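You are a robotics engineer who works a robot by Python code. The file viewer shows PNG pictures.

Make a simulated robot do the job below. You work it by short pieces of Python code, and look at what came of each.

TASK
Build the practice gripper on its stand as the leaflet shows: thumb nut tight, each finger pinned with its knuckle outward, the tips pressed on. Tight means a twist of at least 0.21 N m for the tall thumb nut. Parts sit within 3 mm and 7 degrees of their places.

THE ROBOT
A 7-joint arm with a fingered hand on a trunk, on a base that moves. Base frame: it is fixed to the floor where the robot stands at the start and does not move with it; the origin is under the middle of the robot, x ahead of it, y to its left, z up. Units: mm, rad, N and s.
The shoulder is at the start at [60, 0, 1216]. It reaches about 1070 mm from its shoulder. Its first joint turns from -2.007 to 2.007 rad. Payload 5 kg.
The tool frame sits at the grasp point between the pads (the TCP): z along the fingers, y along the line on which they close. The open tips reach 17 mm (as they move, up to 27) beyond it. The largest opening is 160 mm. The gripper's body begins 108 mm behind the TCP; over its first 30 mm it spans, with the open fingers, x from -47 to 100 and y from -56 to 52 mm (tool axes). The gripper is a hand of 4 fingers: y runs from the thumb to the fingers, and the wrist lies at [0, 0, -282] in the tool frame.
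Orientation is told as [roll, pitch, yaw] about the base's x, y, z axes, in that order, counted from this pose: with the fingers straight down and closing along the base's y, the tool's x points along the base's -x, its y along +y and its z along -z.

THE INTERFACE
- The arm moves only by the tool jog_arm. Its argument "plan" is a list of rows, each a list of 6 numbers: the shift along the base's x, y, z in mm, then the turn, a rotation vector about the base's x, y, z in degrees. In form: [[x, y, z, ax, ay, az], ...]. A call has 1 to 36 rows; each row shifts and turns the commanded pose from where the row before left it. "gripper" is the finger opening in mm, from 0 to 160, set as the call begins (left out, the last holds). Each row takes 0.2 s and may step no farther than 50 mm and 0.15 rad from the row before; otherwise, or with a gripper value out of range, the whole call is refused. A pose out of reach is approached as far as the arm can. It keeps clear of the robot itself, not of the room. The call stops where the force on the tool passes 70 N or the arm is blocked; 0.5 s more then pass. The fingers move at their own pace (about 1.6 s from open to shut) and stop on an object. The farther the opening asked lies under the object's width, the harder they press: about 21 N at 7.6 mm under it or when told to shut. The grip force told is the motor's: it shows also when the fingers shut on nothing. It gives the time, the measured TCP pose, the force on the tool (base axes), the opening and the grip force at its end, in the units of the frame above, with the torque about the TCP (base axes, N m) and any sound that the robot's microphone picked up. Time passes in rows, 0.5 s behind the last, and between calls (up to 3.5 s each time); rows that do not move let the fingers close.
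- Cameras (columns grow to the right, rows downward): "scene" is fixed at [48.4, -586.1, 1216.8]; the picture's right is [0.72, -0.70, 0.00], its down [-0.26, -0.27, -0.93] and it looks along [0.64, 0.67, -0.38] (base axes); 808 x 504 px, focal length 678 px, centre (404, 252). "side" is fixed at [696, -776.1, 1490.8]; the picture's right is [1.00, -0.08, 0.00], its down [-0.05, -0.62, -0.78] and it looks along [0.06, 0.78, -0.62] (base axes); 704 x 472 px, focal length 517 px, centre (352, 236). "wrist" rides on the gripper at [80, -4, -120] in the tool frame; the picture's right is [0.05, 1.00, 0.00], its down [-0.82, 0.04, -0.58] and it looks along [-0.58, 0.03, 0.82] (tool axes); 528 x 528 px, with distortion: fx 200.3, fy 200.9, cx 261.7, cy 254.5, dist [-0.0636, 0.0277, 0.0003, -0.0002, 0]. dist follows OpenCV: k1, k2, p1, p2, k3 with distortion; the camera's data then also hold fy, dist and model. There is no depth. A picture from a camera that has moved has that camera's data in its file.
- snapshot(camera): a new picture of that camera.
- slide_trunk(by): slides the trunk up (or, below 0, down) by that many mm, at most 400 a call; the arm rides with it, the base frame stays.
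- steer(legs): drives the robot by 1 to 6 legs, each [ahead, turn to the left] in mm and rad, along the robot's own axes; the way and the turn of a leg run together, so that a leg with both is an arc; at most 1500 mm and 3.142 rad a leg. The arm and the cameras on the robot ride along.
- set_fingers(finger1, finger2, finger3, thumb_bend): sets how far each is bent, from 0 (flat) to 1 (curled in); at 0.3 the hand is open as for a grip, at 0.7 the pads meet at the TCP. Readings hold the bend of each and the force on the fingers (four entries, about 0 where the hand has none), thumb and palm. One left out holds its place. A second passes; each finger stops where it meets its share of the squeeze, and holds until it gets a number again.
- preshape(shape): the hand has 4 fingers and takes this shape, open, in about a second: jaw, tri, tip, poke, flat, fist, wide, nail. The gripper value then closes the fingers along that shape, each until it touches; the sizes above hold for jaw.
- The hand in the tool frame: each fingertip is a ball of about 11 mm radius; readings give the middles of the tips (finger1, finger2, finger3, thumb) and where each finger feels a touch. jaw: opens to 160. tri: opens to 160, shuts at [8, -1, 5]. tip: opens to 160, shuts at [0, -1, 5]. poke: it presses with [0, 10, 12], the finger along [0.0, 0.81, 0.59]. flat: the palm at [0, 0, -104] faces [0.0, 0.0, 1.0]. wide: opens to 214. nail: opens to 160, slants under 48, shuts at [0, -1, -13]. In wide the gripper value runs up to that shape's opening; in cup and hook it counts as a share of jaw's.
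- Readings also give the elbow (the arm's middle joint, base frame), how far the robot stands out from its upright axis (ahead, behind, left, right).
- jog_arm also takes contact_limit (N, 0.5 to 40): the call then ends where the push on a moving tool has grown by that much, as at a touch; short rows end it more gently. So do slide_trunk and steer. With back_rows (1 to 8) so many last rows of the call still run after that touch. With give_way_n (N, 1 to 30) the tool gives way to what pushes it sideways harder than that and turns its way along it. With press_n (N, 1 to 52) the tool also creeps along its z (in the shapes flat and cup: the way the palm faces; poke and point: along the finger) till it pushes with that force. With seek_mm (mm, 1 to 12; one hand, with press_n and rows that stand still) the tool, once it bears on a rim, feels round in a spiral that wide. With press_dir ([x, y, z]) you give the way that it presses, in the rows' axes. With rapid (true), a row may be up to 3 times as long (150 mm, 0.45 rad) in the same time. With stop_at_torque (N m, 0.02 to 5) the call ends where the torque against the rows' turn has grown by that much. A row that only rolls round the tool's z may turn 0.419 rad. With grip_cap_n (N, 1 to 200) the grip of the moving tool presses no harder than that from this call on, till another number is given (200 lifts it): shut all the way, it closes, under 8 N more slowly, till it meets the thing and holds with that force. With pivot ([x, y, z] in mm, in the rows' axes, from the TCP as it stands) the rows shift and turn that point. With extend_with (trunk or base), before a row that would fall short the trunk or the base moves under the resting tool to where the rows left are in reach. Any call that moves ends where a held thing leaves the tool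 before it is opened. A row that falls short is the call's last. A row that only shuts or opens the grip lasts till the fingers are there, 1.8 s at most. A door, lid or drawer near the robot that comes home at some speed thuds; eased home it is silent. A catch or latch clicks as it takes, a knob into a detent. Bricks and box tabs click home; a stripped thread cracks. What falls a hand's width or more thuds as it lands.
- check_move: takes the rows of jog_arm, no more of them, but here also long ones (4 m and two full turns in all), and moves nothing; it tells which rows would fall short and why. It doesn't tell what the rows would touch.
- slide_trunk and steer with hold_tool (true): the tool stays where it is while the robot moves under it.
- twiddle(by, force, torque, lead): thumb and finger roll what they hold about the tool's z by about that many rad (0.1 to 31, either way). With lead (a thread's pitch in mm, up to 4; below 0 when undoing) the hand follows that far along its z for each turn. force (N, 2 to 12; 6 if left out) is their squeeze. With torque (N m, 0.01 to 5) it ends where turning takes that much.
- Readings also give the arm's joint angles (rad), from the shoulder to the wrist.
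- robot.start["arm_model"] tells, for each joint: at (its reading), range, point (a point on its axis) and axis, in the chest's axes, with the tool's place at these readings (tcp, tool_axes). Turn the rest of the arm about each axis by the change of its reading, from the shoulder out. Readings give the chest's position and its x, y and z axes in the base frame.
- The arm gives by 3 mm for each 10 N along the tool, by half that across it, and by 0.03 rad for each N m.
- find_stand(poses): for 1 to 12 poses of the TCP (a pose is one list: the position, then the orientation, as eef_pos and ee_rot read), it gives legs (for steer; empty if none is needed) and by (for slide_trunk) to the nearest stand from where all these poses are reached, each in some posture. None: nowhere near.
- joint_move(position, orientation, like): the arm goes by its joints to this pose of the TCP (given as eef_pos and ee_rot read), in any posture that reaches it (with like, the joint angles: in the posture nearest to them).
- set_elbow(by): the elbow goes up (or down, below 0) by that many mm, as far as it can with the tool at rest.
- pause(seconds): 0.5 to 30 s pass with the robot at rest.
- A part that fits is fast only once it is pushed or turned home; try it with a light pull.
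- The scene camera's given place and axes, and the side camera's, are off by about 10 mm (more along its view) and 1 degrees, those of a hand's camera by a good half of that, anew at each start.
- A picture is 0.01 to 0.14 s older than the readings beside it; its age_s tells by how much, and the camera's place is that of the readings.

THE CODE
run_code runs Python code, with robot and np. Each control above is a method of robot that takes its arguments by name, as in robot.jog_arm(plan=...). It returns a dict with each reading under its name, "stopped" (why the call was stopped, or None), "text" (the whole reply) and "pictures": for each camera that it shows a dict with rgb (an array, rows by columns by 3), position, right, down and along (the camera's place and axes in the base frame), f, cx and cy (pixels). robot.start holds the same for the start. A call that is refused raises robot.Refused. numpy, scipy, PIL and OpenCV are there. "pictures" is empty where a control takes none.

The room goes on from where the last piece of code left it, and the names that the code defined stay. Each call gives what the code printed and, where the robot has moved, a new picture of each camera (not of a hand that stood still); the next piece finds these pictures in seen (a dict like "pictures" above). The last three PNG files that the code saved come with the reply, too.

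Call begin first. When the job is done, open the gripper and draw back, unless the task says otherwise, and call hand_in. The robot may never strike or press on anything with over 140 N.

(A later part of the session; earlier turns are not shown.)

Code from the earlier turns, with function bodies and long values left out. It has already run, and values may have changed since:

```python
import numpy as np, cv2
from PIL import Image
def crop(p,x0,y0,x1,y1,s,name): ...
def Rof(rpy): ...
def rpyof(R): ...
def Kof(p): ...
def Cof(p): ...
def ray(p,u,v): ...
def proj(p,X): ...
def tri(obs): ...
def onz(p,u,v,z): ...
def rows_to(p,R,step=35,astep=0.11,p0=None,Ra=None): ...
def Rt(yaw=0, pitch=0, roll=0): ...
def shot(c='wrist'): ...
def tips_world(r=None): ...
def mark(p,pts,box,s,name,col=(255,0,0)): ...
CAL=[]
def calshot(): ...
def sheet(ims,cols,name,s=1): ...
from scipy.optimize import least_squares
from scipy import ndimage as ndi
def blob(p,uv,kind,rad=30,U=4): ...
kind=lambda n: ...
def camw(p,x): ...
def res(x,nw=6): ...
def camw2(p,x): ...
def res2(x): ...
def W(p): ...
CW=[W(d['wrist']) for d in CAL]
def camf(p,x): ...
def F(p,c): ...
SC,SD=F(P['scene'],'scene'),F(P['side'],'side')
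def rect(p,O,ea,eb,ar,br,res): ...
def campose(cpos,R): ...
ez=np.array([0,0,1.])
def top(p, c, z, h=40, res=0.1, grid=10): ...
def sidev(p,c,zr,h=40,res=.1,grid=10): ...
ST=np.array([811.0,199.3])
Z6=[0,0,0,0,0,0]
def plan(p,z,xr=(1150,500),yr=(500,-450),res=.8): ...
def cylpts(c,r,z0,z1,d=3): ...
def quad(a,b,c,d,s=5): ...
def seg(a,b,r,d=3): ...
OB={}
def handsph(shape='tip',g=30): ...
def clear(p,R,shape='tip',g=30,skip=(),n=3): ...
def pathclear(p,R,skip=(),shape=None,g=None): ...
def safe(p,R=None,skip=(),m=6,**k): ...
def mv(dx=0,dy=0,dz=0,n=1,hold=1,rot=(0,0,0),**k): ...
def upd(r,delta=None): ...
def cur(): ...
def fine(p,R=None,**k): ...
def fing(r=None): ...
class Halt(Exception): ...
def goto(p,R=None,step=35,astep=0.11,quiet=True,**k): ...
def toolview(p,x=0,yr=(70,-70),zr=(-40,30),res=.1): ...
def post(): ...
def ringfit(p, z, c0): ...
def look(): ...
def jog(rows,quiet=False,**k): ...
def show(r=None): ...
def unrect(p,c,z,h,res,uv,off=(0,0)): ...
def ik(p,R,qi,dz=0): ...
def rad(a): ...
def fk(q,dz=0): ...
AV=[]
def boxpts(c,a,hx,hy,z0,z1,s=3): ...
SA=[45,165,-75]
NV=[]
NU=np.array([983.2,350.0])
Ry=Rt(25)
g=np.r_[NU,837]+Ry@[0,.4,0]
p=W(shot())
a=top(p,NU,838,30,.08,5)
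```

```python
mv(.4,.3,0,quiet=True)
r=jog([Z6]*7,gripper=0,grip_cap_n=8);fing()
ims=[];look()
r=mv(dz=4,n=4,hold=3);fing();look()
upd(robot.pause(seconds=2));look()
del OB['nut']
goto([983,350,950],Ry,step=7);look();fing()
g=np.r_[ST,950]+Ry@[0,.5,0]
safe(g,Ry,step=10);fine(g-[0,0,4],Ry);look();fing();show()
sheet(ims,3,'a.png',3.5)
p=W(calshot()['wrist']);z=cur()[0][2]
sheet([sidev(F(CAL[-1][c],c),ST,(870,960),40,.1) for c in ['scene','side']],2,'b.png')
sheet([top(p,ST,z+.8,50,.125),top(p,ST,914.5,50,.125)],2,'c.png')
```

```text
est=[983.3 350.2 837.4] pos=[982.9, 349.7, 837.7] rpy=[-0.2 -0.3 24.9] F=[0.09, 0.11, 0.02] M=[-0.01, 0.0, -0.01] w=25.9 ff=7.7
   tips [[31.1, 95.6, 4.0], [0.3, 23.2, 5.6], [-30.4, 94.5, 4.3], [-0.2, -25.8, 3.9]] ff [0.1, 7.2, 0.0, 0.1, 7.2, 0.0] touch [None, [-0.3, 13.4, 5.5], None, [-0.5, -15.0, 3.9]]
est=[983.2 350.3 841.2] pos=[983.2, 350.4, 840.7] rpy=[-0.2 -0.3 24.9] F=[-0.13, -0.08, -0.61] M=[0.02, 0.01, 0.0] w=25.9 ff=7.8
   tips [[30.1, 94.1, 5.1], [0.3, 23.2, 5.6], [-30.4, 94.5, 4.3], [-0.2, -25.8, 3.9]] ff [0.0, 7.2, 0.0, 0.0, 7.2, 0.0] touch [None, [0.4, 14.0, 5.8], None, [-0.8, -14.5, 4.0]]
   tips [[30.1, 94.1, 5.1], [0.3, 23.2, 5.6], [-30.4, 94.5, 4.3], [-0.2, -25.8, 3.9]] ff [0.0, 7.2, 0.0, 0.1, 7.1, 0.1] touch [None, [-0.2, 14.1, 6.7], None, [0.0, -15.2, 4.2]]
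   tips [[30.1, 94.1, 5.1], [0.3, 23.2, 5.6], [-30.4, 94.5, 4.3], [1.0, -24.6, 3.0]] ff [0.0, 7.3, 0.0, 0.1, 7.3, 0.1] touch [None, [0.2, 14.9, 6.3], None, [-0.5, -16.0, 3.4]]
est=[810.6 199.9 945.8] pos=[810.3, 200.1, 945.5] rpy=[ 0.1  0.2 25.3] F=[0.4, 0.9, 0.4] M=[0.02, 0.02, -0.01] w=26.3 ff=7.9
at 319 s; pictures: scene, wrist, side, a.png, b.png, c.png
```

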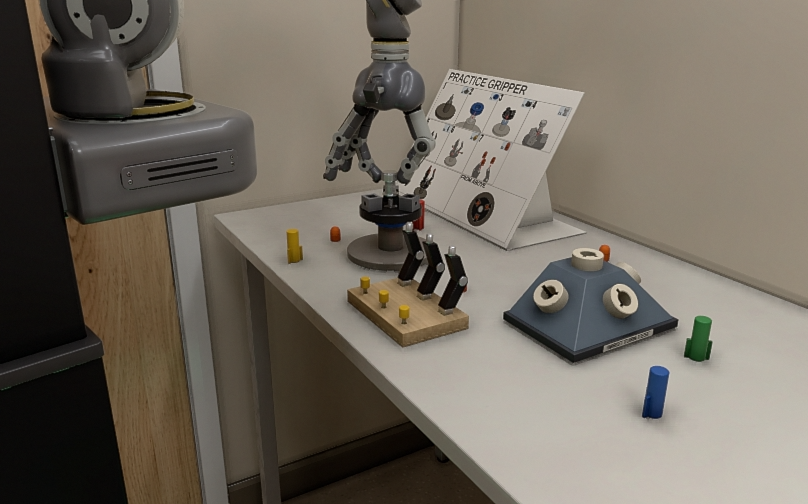

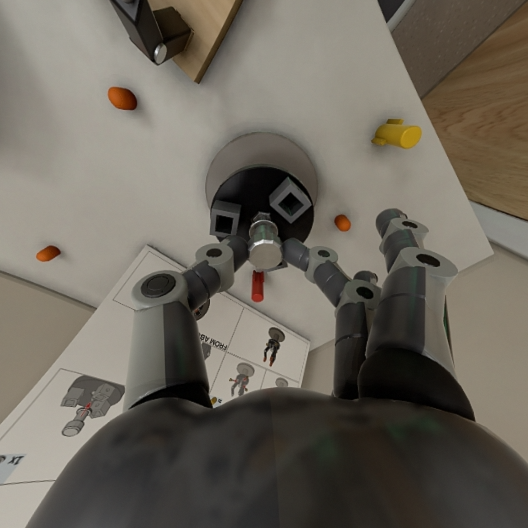

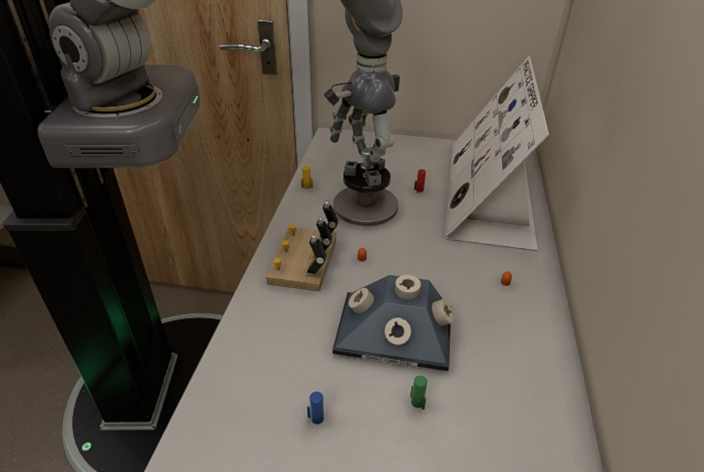

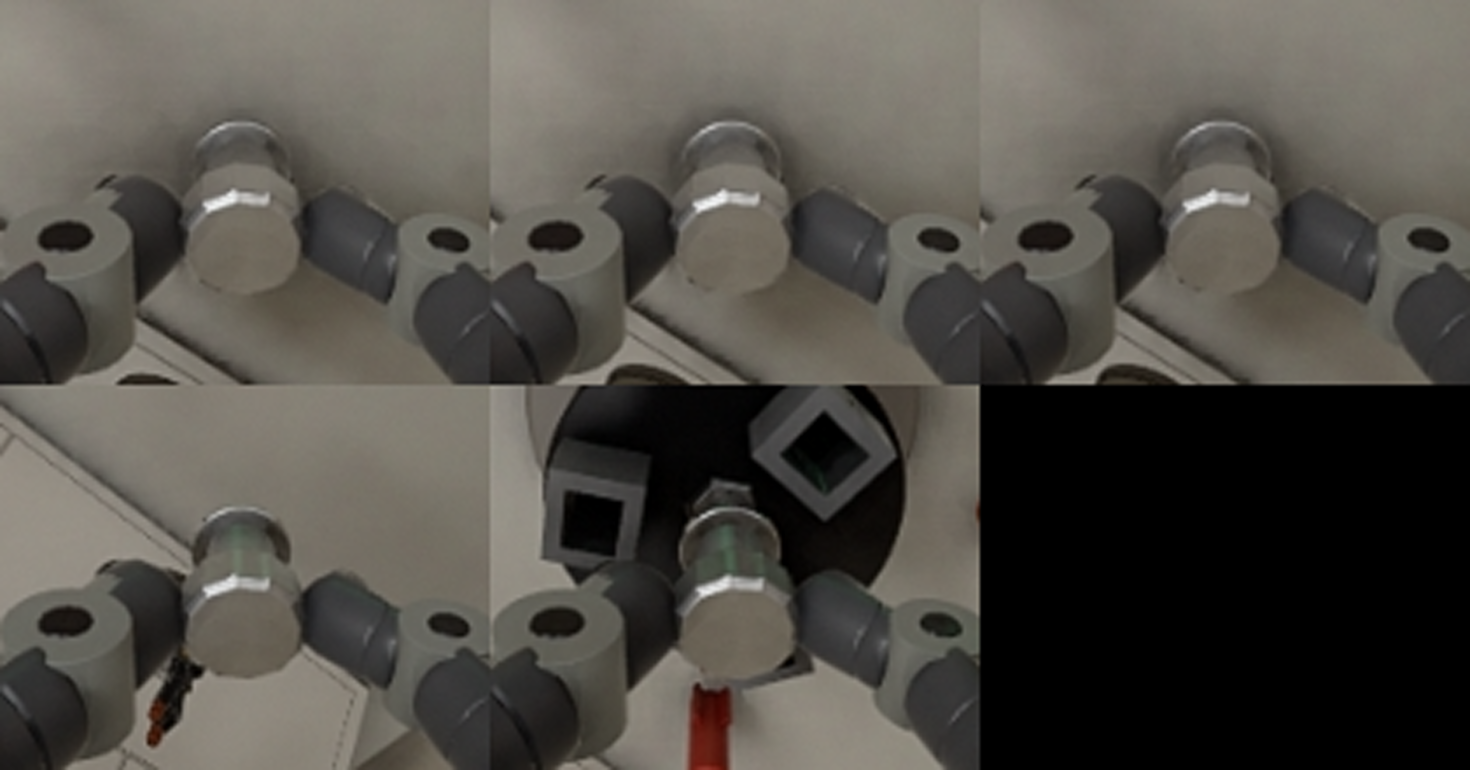

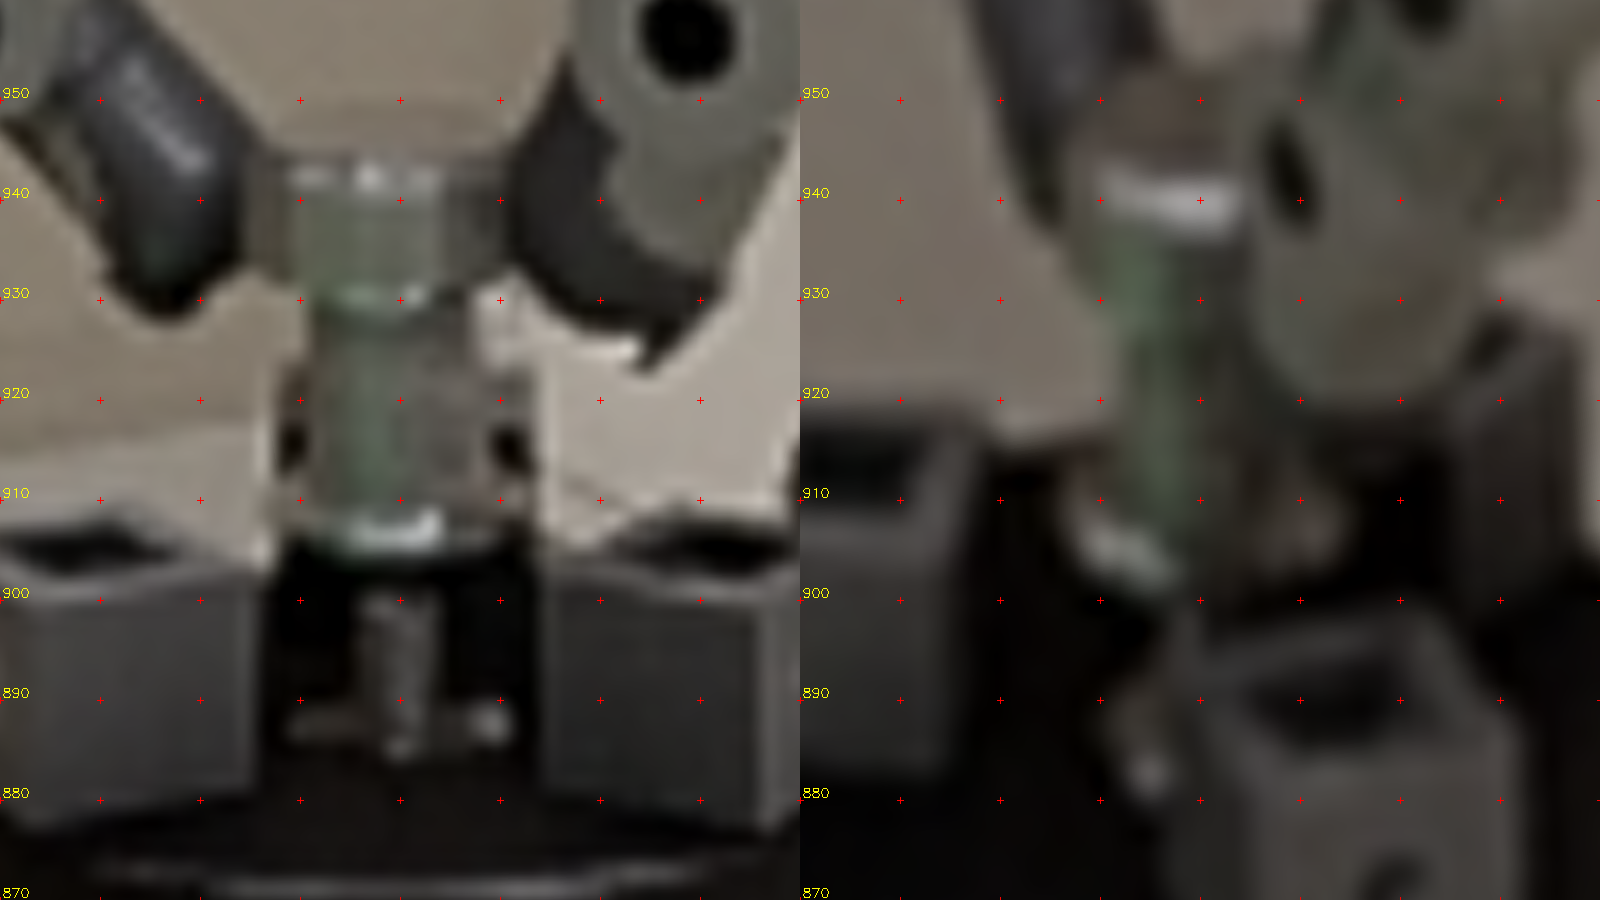

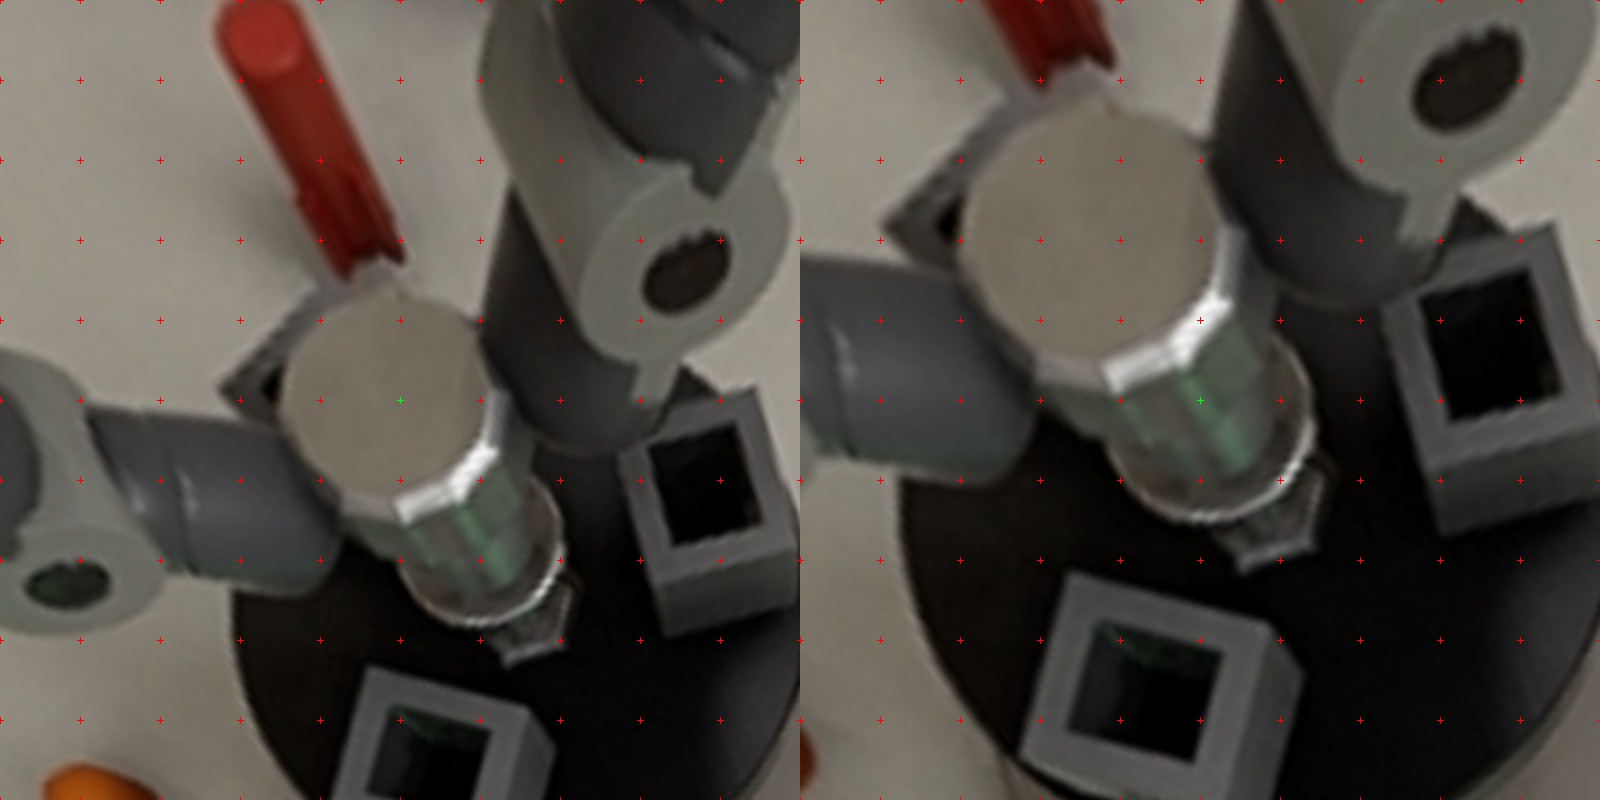

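```python
goto([810.6,199.9,970],Ry,step=6)
safe([983,350,970],Ry,step=10)
goto([983,350,846],Ry,step=8)
r=mv(dz=-12,n=16,hold=0,contact_limit=2.5);fing()
ims=[];look()
r=jog([Z6]*3,gripper=42);look()
p=W(shot());a=top(p,cur()[0],838,30,.08,5);Image.fromarray(a).save('b.png')
sheet(ims,2,'a.png',4)
```

```text
STOP: stopped in row 15: the force on the tool changed by as much as was asked; t | est=[983.  350.  837.4] pos=[982.9, 349.8, 837.4] rpy=[-0.1 -0.2 24.8] F=[0.7, 0.4, 0.7] M=[0.01, 0.0, 0.03] w=26.3 ff=8.4
   tips [[30.1, 94.1, 5.1], [0.3, 23.2, 5.6], [-30.4, 94.5, 4.3], [-0.3, -25.0, 3.7]] ff [0.1, 7.7, 0.0, 0.0, 7.7, 0.0] touch [None, [0.5, 15.4, 5.5], None, [-0.2, -14.9, 4.0]]
est=[983.  350.  837.4] pos=[982.9, 349.9, 837.2] rpy=[-0.1 -0.2 24.8] F=[-0.07, -0.07, 0.35] M=[-0.03, -0.02, -0.01] w=42.5 ff=0.0
at 335 s; pictures: scene, wrist, side, b.png, a.png
```

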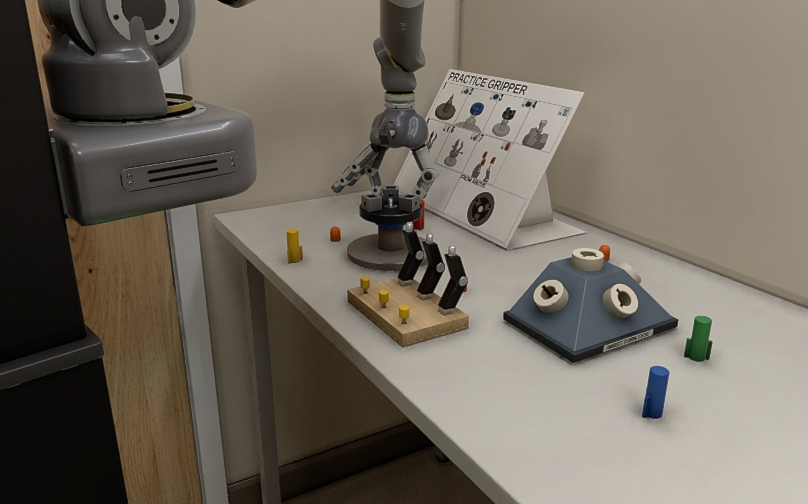

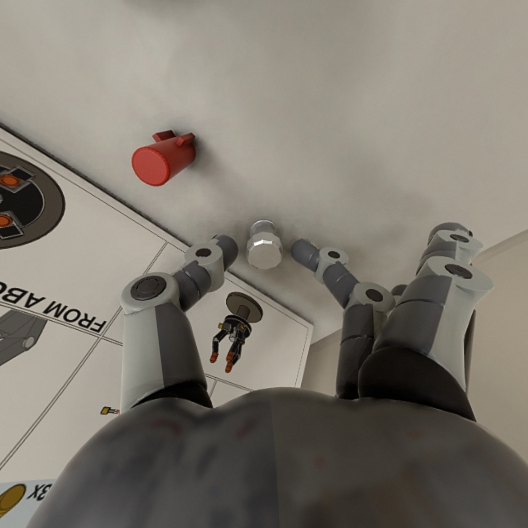

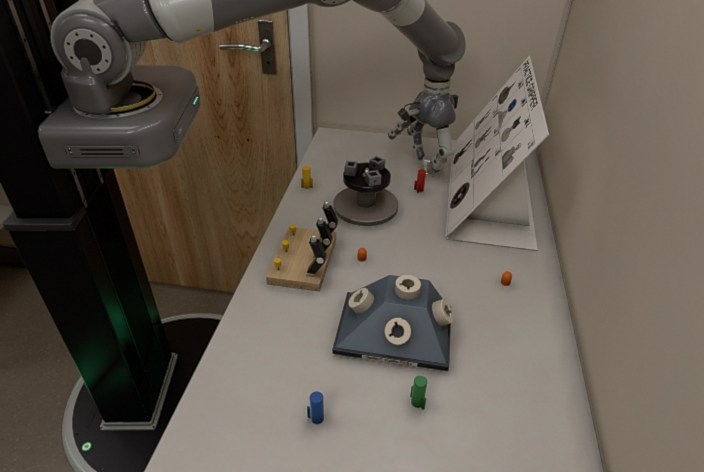

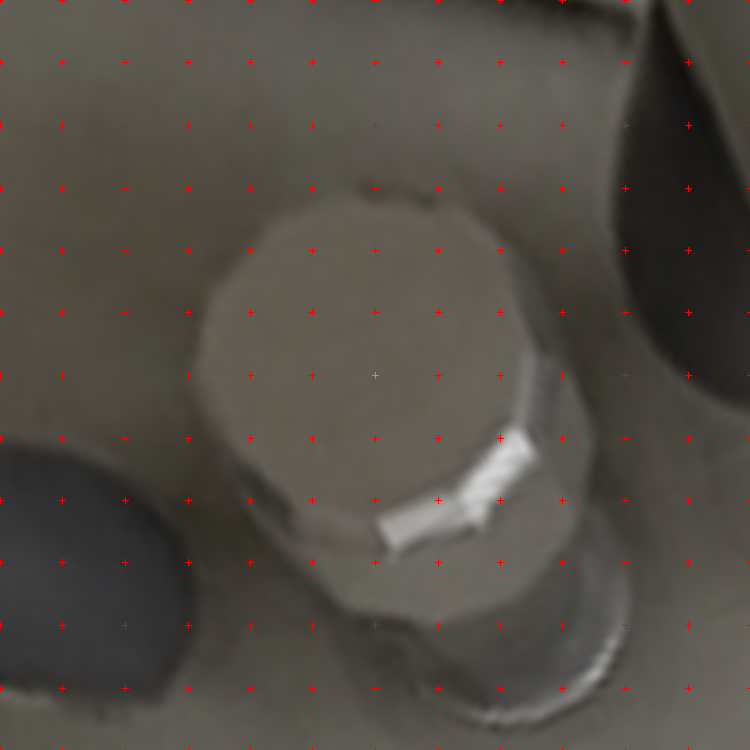

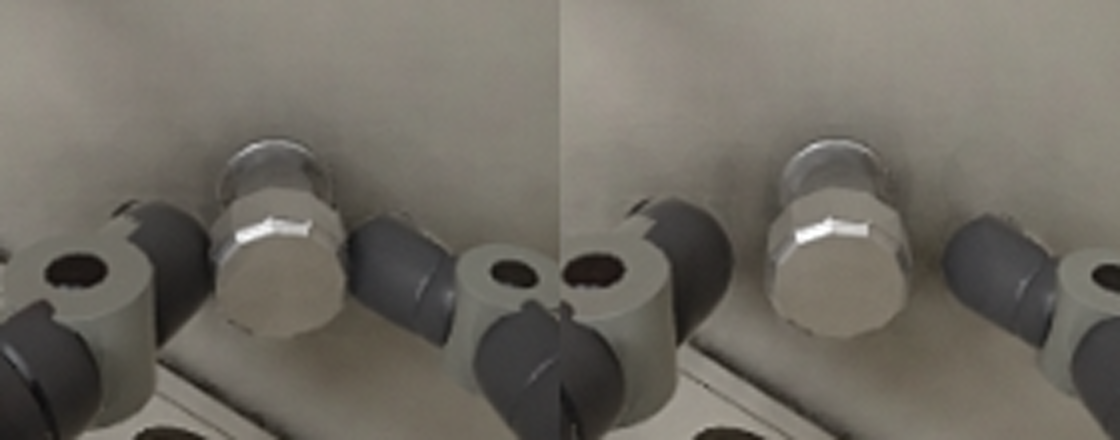

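```python
mv(*(1.0*rad(25)),quiet=True)
r=jog([Z6]*7,gripper=0,grip_cap_n=8);fing()
ims=[];look()
goto([984,350.4,972],Ry,step=7);look();fing()
g=np.r_[ST,972]+Ry@[0,.5,0]
safe(g,Ry,step=10);look()
goto(g-[0,0,26],Ry,step=5);fine(g-[0,0,28],Ry);look();fing();show()
sheet(ims,2,'a.png',4)
p=W(calshot()['wrist']);z=cur()[0][2]
sheet([sidev(F(CAL[-1][c],c),ST,(870,960),40,.1) for c in ['scene','side']],2,'b.png')
sheet([top(p,ST,z+.8,50,.125),top(p,ST,913.5,50,.125)],2,'c.png')
```

```text
est=[984.  350.3 837.3] pos=[984.1, 350.2, 837.0] rpy=[-0.1 -0.2 24.8] F=[0.04, -0.1, 0.13] M=[-0.01, -0.01, 0.01] w=26.4 ff=7.8
   tips [[29.8, 94.7, 5.1], [-0.2, 22.4, 5.9], [-30.3, 95.8, 4.3], [0.7, -25.7, 3.1]] ff [0.1, 7.3, 0.0, 0.1, 7.3, 0.1] touch [None, [0.3, 14.4, 6.3], None, [0.0, -16.0, 3.9]]
   tips [[29.8, 94.7, 5.1], [-0.2, 22.4, 5.9], [-29.8, 93.9, 3.6], [0.7, -25.7, 3.1]] ff [0.1, 7.3, 0.1, 0.0, 7.3, 0.0] touch [None, [0.6, 13.9, 6.2], None, [0.0, -15.9, 4.5]]
   tips [[29.8, 94.7, 5.1], [0.0, 23.3, 5.9], [-29.8, 93.9, 3.6], [0.1, -25.5, 4.5]] ff [0.0, 6.6, 0.0, 0.0, 6.7, 0.1] touch [None, [0.9, 14.3, 6.2], None, [0.1, -14.7, 4.3]]
est=[810.9 199.5 943.8] pos=[811.1, 199.1, 943.4] rpy=[-0.2 -0.1 25. ] F=[0.1, 0.5, -0.1] M=[0.01, -0.02, 0.0] w=25.6 ff=7.7
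at 350 s; pictures: scene, wrist, side, a.png, b.png, c.png
```

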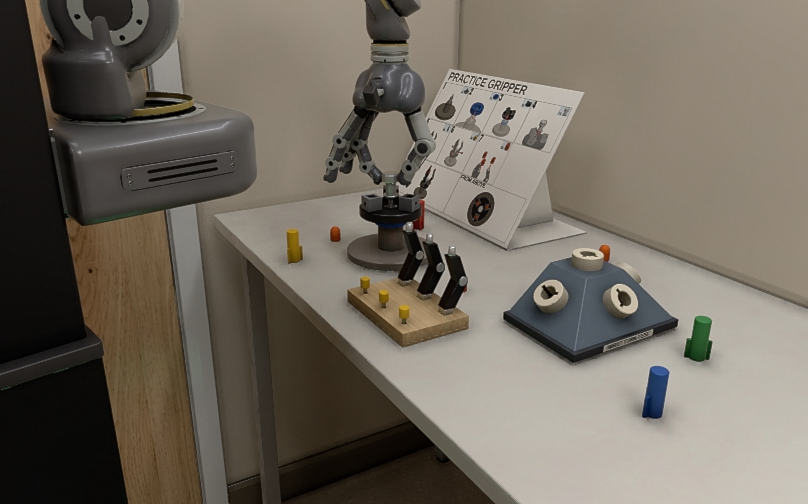

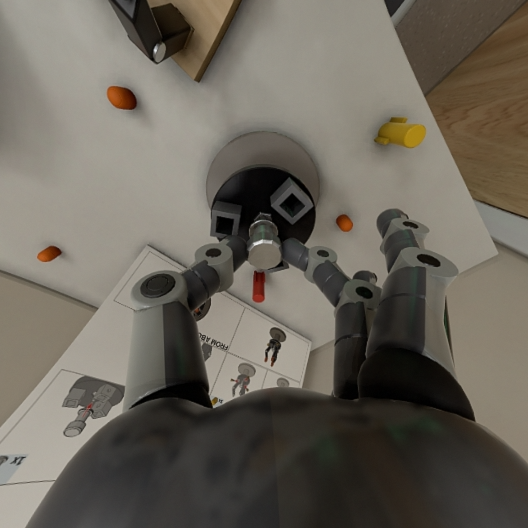

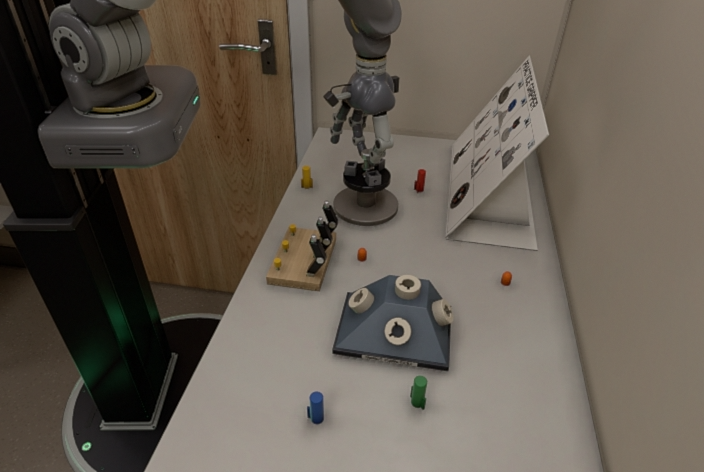

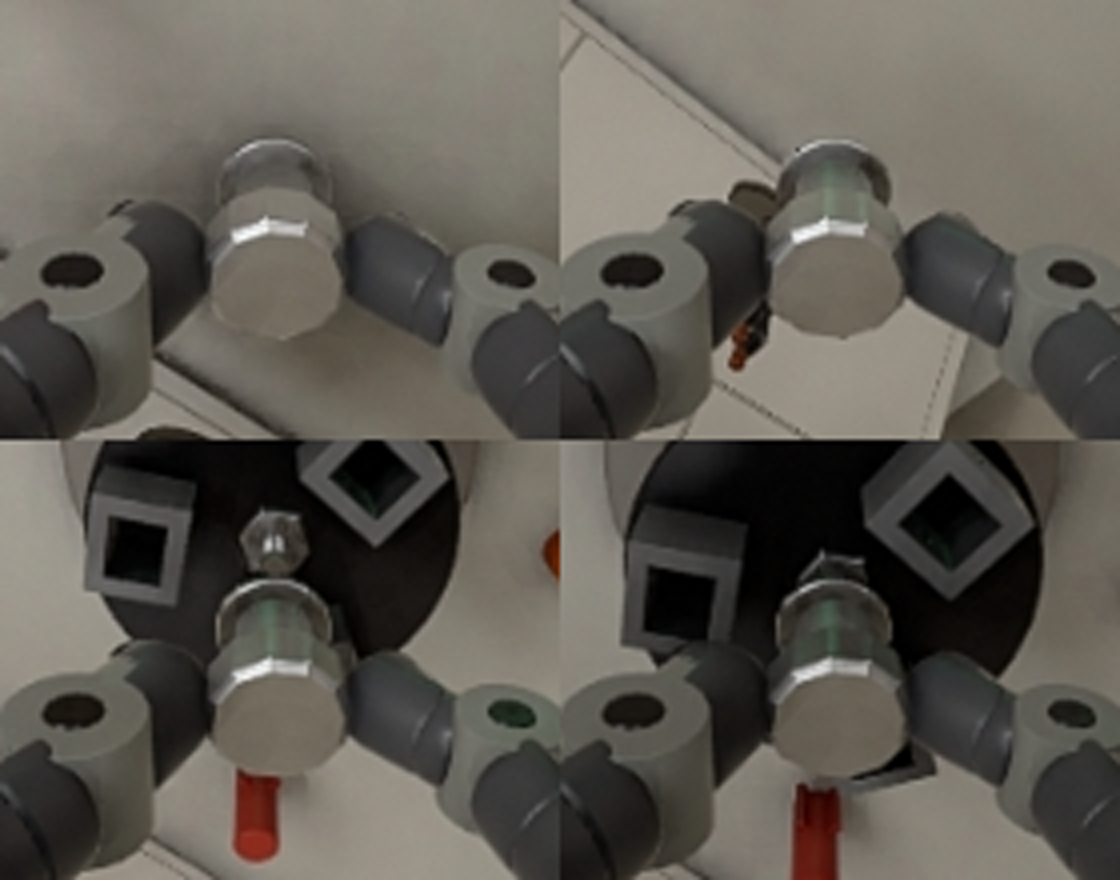

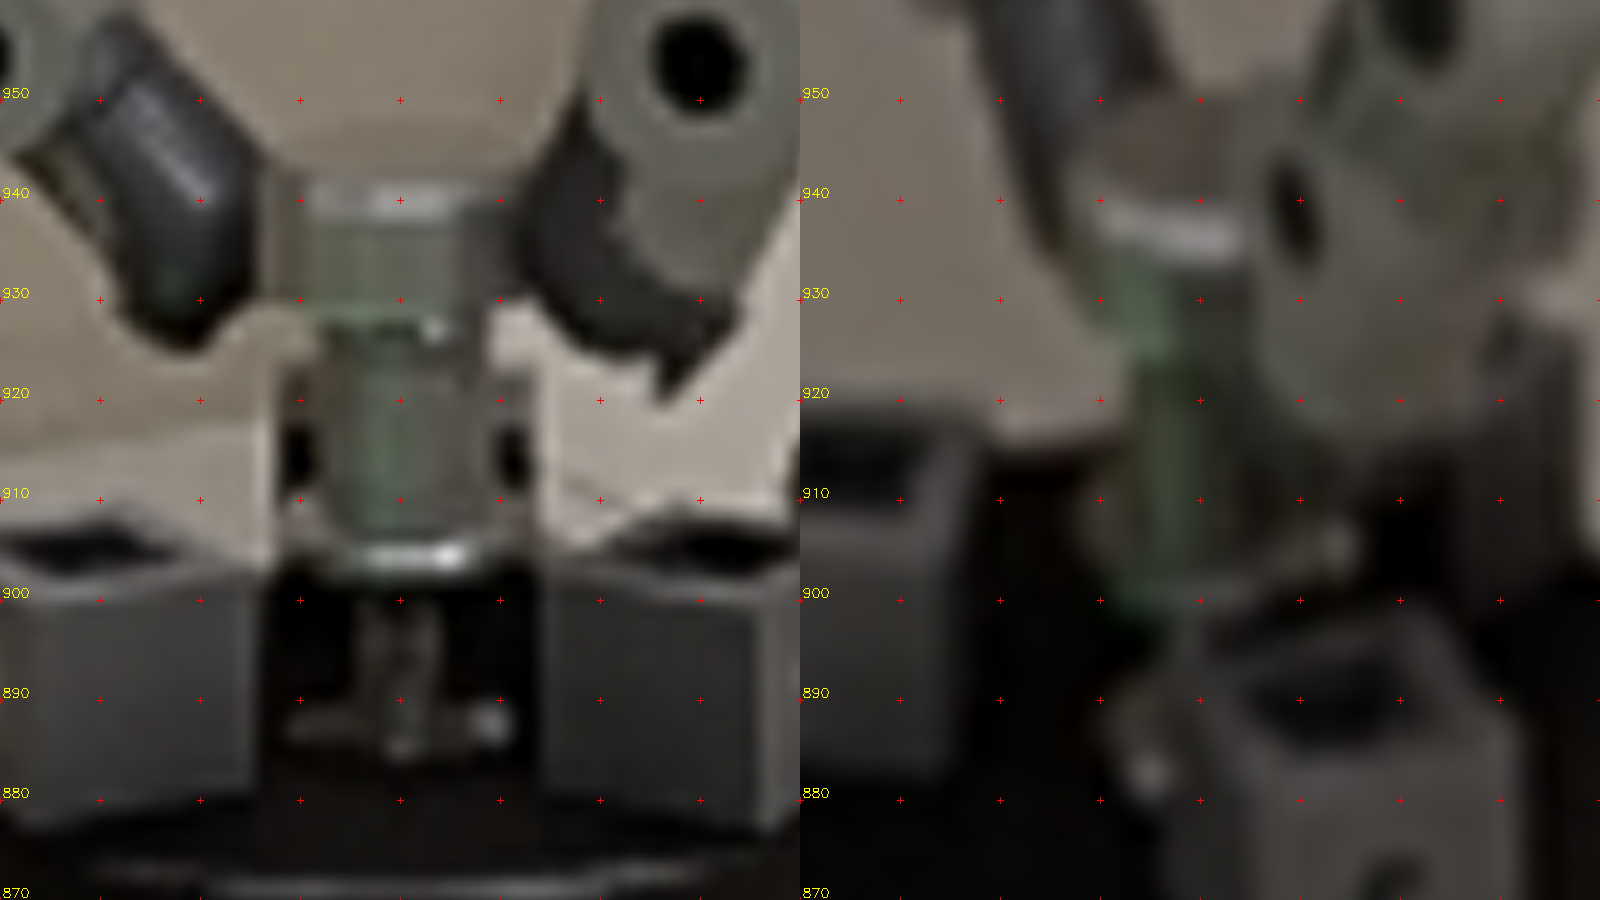

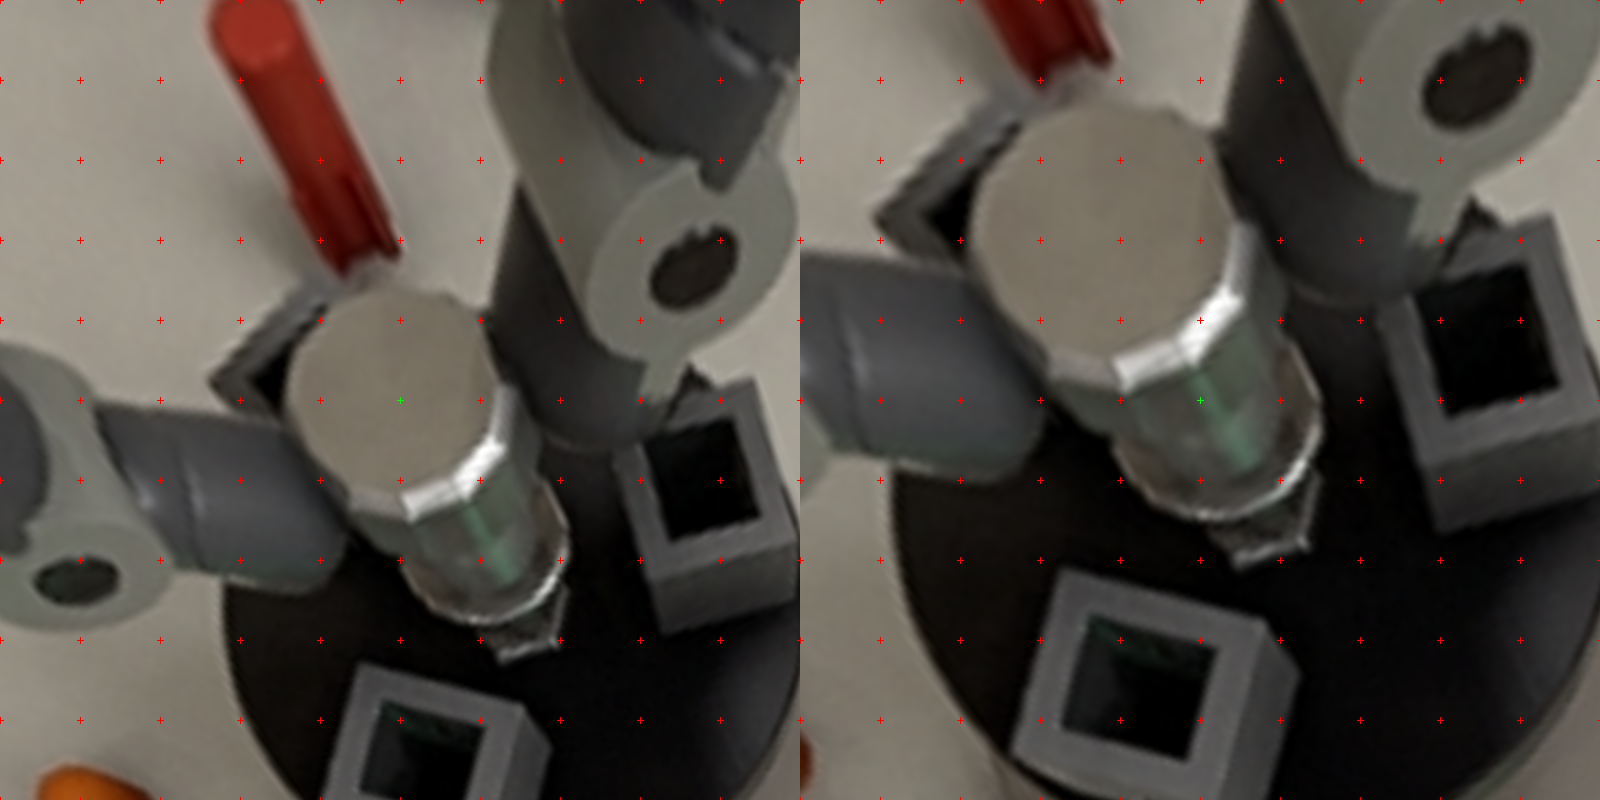

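```python
def sockpoly(c,z,angs,hx=12,hy=13,r0=35.4):
    o=[]
    for a in angs:
        u,v=rad(a),rad(a+90);m=np.r_[c[:2],z]+r0*u
        o.append(np.array([m+sx*hx*u+sy*hy*v for sx,sy in[(-1,-1),(1,-1),(1,1),(-1,1),(-1,-1)]]))
    return o
def circ(c,r,ax=ez,n=48):
    ax=np.array(ax,float);e=np.cross(ax,[.1,.9,.3]);e/=np.linalg.norm(e);f=np.cross(ax,e);t=np.linspace(0,2*np.pi,n+1)[:,None]
    return np.array(c)+r*(np.cos(t)*e+np.sin(t)*f)
def over(p,polys,box,s=8,col=(255,0,0),gain=1):
    x0,y0,x1,y1=box
    im=cv2.resize((np.asarray(p['rgb'])[y0:y1,x0:x1]*float(gain)).clip(0,255).astype(np.uint8),None,fx=s,fy=s,interpolation=cv2.INTER_CUBIC)
    for q in polys:
        uv=(proj(p,q)+.5-[x0,y0])*s-.5;cv2.polylines(im,[np.round(uv*16).astype(np.int32)],False,col,1,cv2.LINE_AA,4)
    return im
def dense(polys,d=1.5,trim=1.5):
    X=[];T=[]
    for q in polys:
        for a,b in zip(q[:-1],q[1:]):
            L=np.linalg.norm(b-a);t=(b-a)/L
            ss=np.arange(trim,L-trim+1e-6,d) if L>2*trim+d else [L/2]
            for s_ in ss: X.append(a+t*s_);T.append(t)
    return np.array(X),np.array(T)
def edgefit(p,model,x0,rng=(3,2,1.2,1.2),thr=4,prior=None):
    # model(x)-> (points, tangents, sign): sign>0 means brighter on the left of the tangent in the picture
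    g=ndi.gaussian_filter(np.asarray(p['rgb']).astype(float).mean(2),.5);x=np.array(x0,float)
    for R_ in rng:
        X,T,sg=model(x);uv=proj(p,X);t=proj(p,X+T*.3)-uv;t/=np.linalg.norm(t,axis=1)[:,None];n=np.c_[t[:,1],-t[:,0]]
        s=np.arange(-R_-.5,R_+.51,.1);Q=uv[:,None]+s[None,:,None]*n[:,None]
        v=ndi.map_coordinates(g,[Q[...,1],Q[...,0]],order=3,mode='nearest');d=(v[:,10:]-v[:,:-10]);ss=s[5:-5]
        d=np.where(np.array(sg)[:,None]==0,np.abs(d),d*np.array(sg)[:,None]);j=d.argmax(1);w=d.max(1);ok=(w>thr)&(j>0)&(j<len(ss)-1)
        tgt=uv+ss[j][:,None]*n
        f=lambda y:np.r_[((proj(p,model(y)[0])-tgt)*n).sum(1)[ok],[] if prior is None else (y-np.array(x0))/prior]
        so=least_squares(f,x,loss='cauchy',f_scale=.25);x=so.x
    return x,int(ok.sum()),float(np.median(np.abs(so.fun)))
def palmmodel(x,angs=SA,ih=(7.2,8.2)):
    c=x[:2];a=[q+x[3] for q in angs]
    X1,T1=dense(sockpoly(c,x[2],a));X2,T2=dense(sockpoly(c,x[2],a,*ih))
    return np.vstack([X1,X2]),np.vstack([T1,T2]),np.r_[np.ones(len(X1)),-np.ones(len(X2))]
ims=[]
for q in AV+[p]:
    x,n,e=edgefit(q,palmmodel,[*ST,913.5,0]);print(x,n,e)
    uv=proj(q,np.r_[ST,913])[0].astype(int);ims.append(over(q,sockpoly(x,x[2],[a+x[3] for a in SA])+sockpoly(x,x[2],[a+x[3] for a in SA],7.2,8.2),(uv[0]-75,max(0,uv[1]-75),uv[0]+75,max(0,uv[1]-75)+150),5))
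t,Rr=cur();nc=t+Rr@[0,-.5,0]
ims.append(over(p,[circ(nc+[0,0,.8],12.7),circ(nc+[0,0,-1],14.4),circ(nc+[0,0,-34.3],13),circ(nc+[0,0,-37.2],13)],(225,205,300,280),10))
sheet(ims,2,'a.png')
```

```text
[811.61 200.18 915.31   0.09] 239 0.10531599479514463
[811.36 198.29 914.78   0.09] 251 0.20452067170762175
[809.01 197.73 914.36  -0.01] 182 0.1932836862151163
at 350 s; pictures: a.png
```

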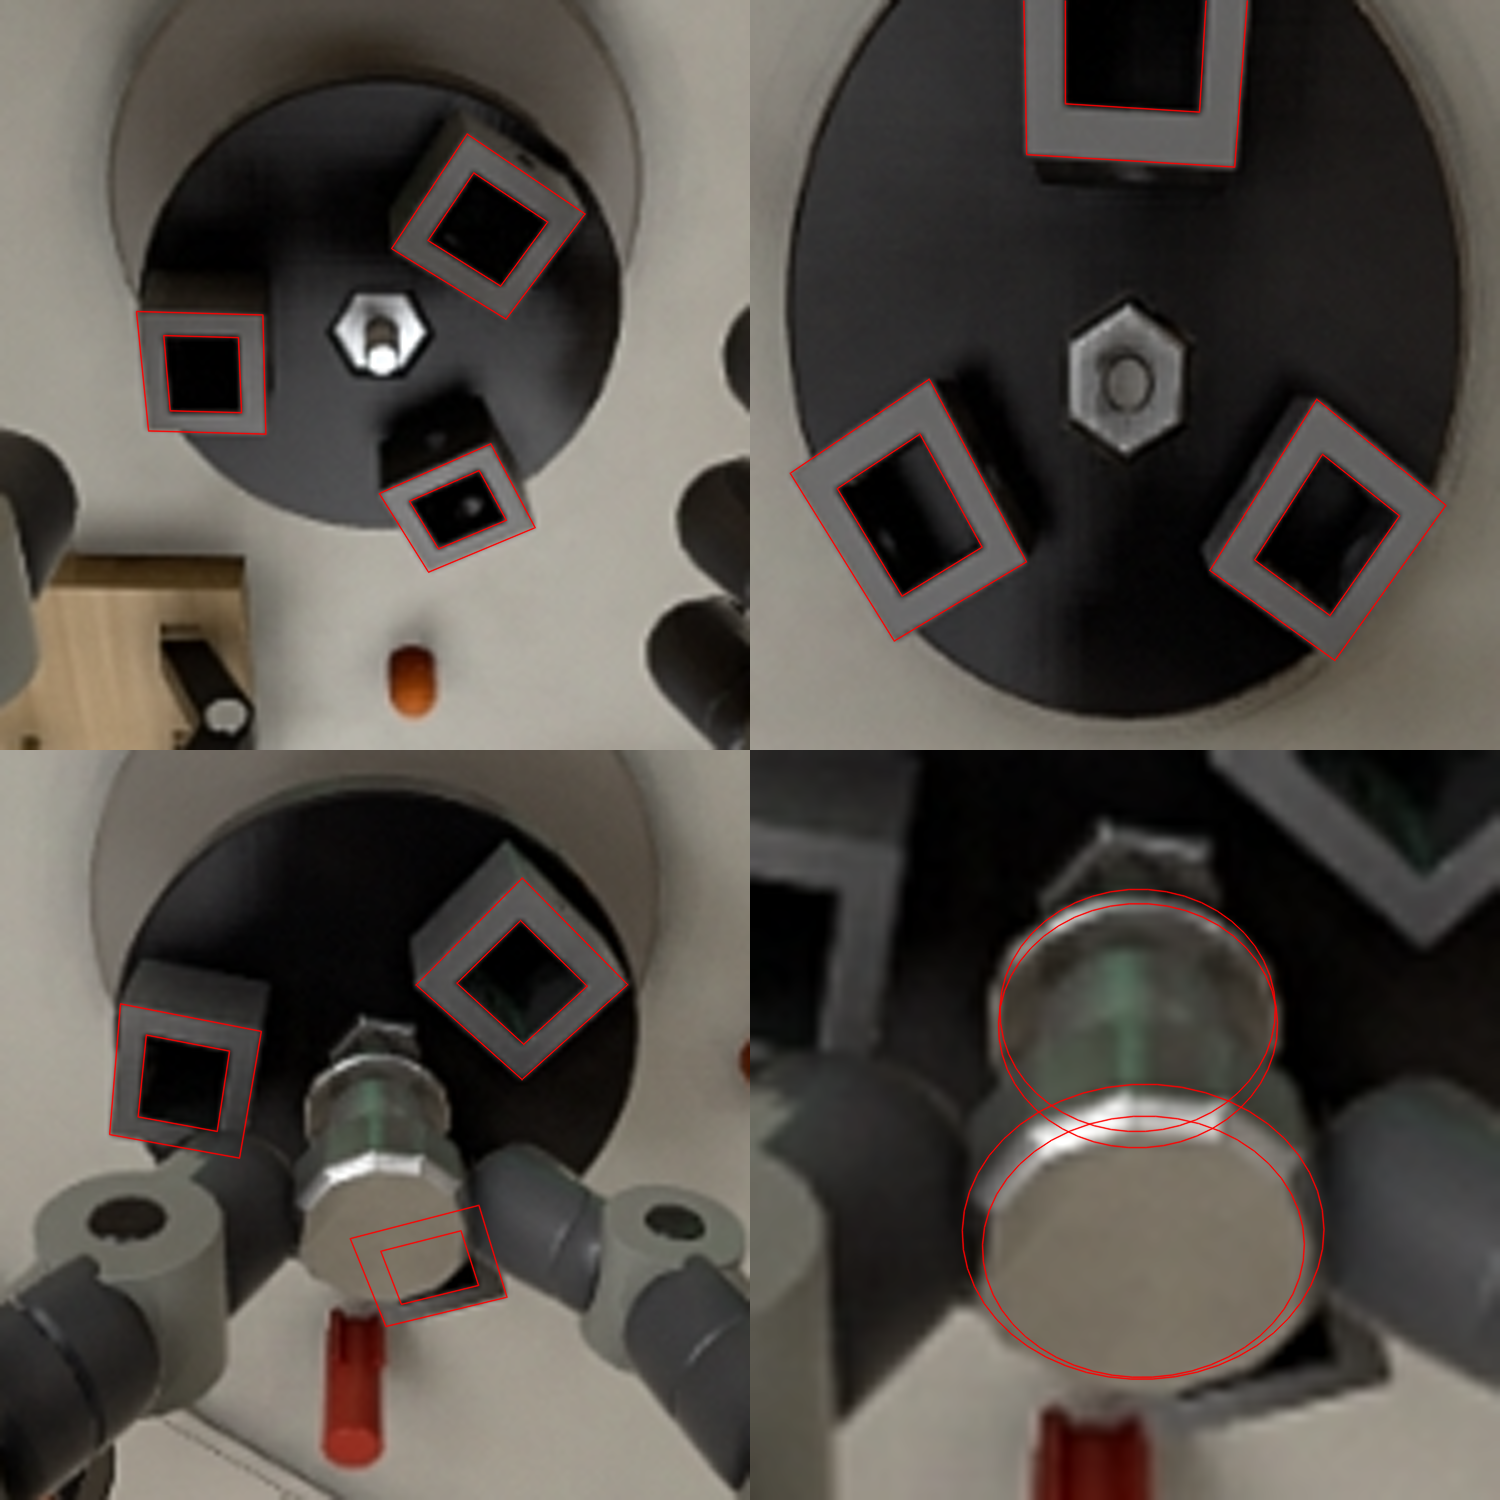

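```python
mv(-2.0,-.7,0,n=2)
r=mv(dz=-12,n=20,hold=0,contact_limit=3);fing()
p=W(shot());print(edgefit(p,palmmodel,[*ST,914.5,0]))
sheet([sidev(F(shot(c),c),ST,(870,960),40,.1) for c in ['scene','side']],2,'b.png')
```

```text
est=[809.  198.9 944. ] pos=[809.4, 198.9, 944.3] rpy=[-0.2 -0.2 25.2] F=[-0.1, -0.3, 0.0] M=[-0.01, -0.02, -0.01] w=25.6 ff=8.0
STOP: stopped in row 20: the force on the tool changed by as much as was asked; t | est=[809.5 199.1 931.2] pos=[810.5, 199.8, 931.2] rpy=[-0.1 -0.2 25.2] F=[2.1, 0.2, 0.4] M=[0.0, 0.03, 0.01] w=25.5 ff=8.1
   tips [[29.8, 94.7, 5.1], [-1.1, 21.6, 6.2], [-29.8, 93.9, 3.6], [-0.1, -26.1, 4.2]] ff [0.1, 6.7, 0.0, 0.0, 7.0, 0.0] touch [None, [1.2, 13.7, 6.2], None, [0.3, -14.8, 4.0]]
(array([808.74, 197.5 , 914.1 ,   0.04]), 173, 0.1984126571625112)
at 356 s; pictures: scene, wrist, side, b.png
```

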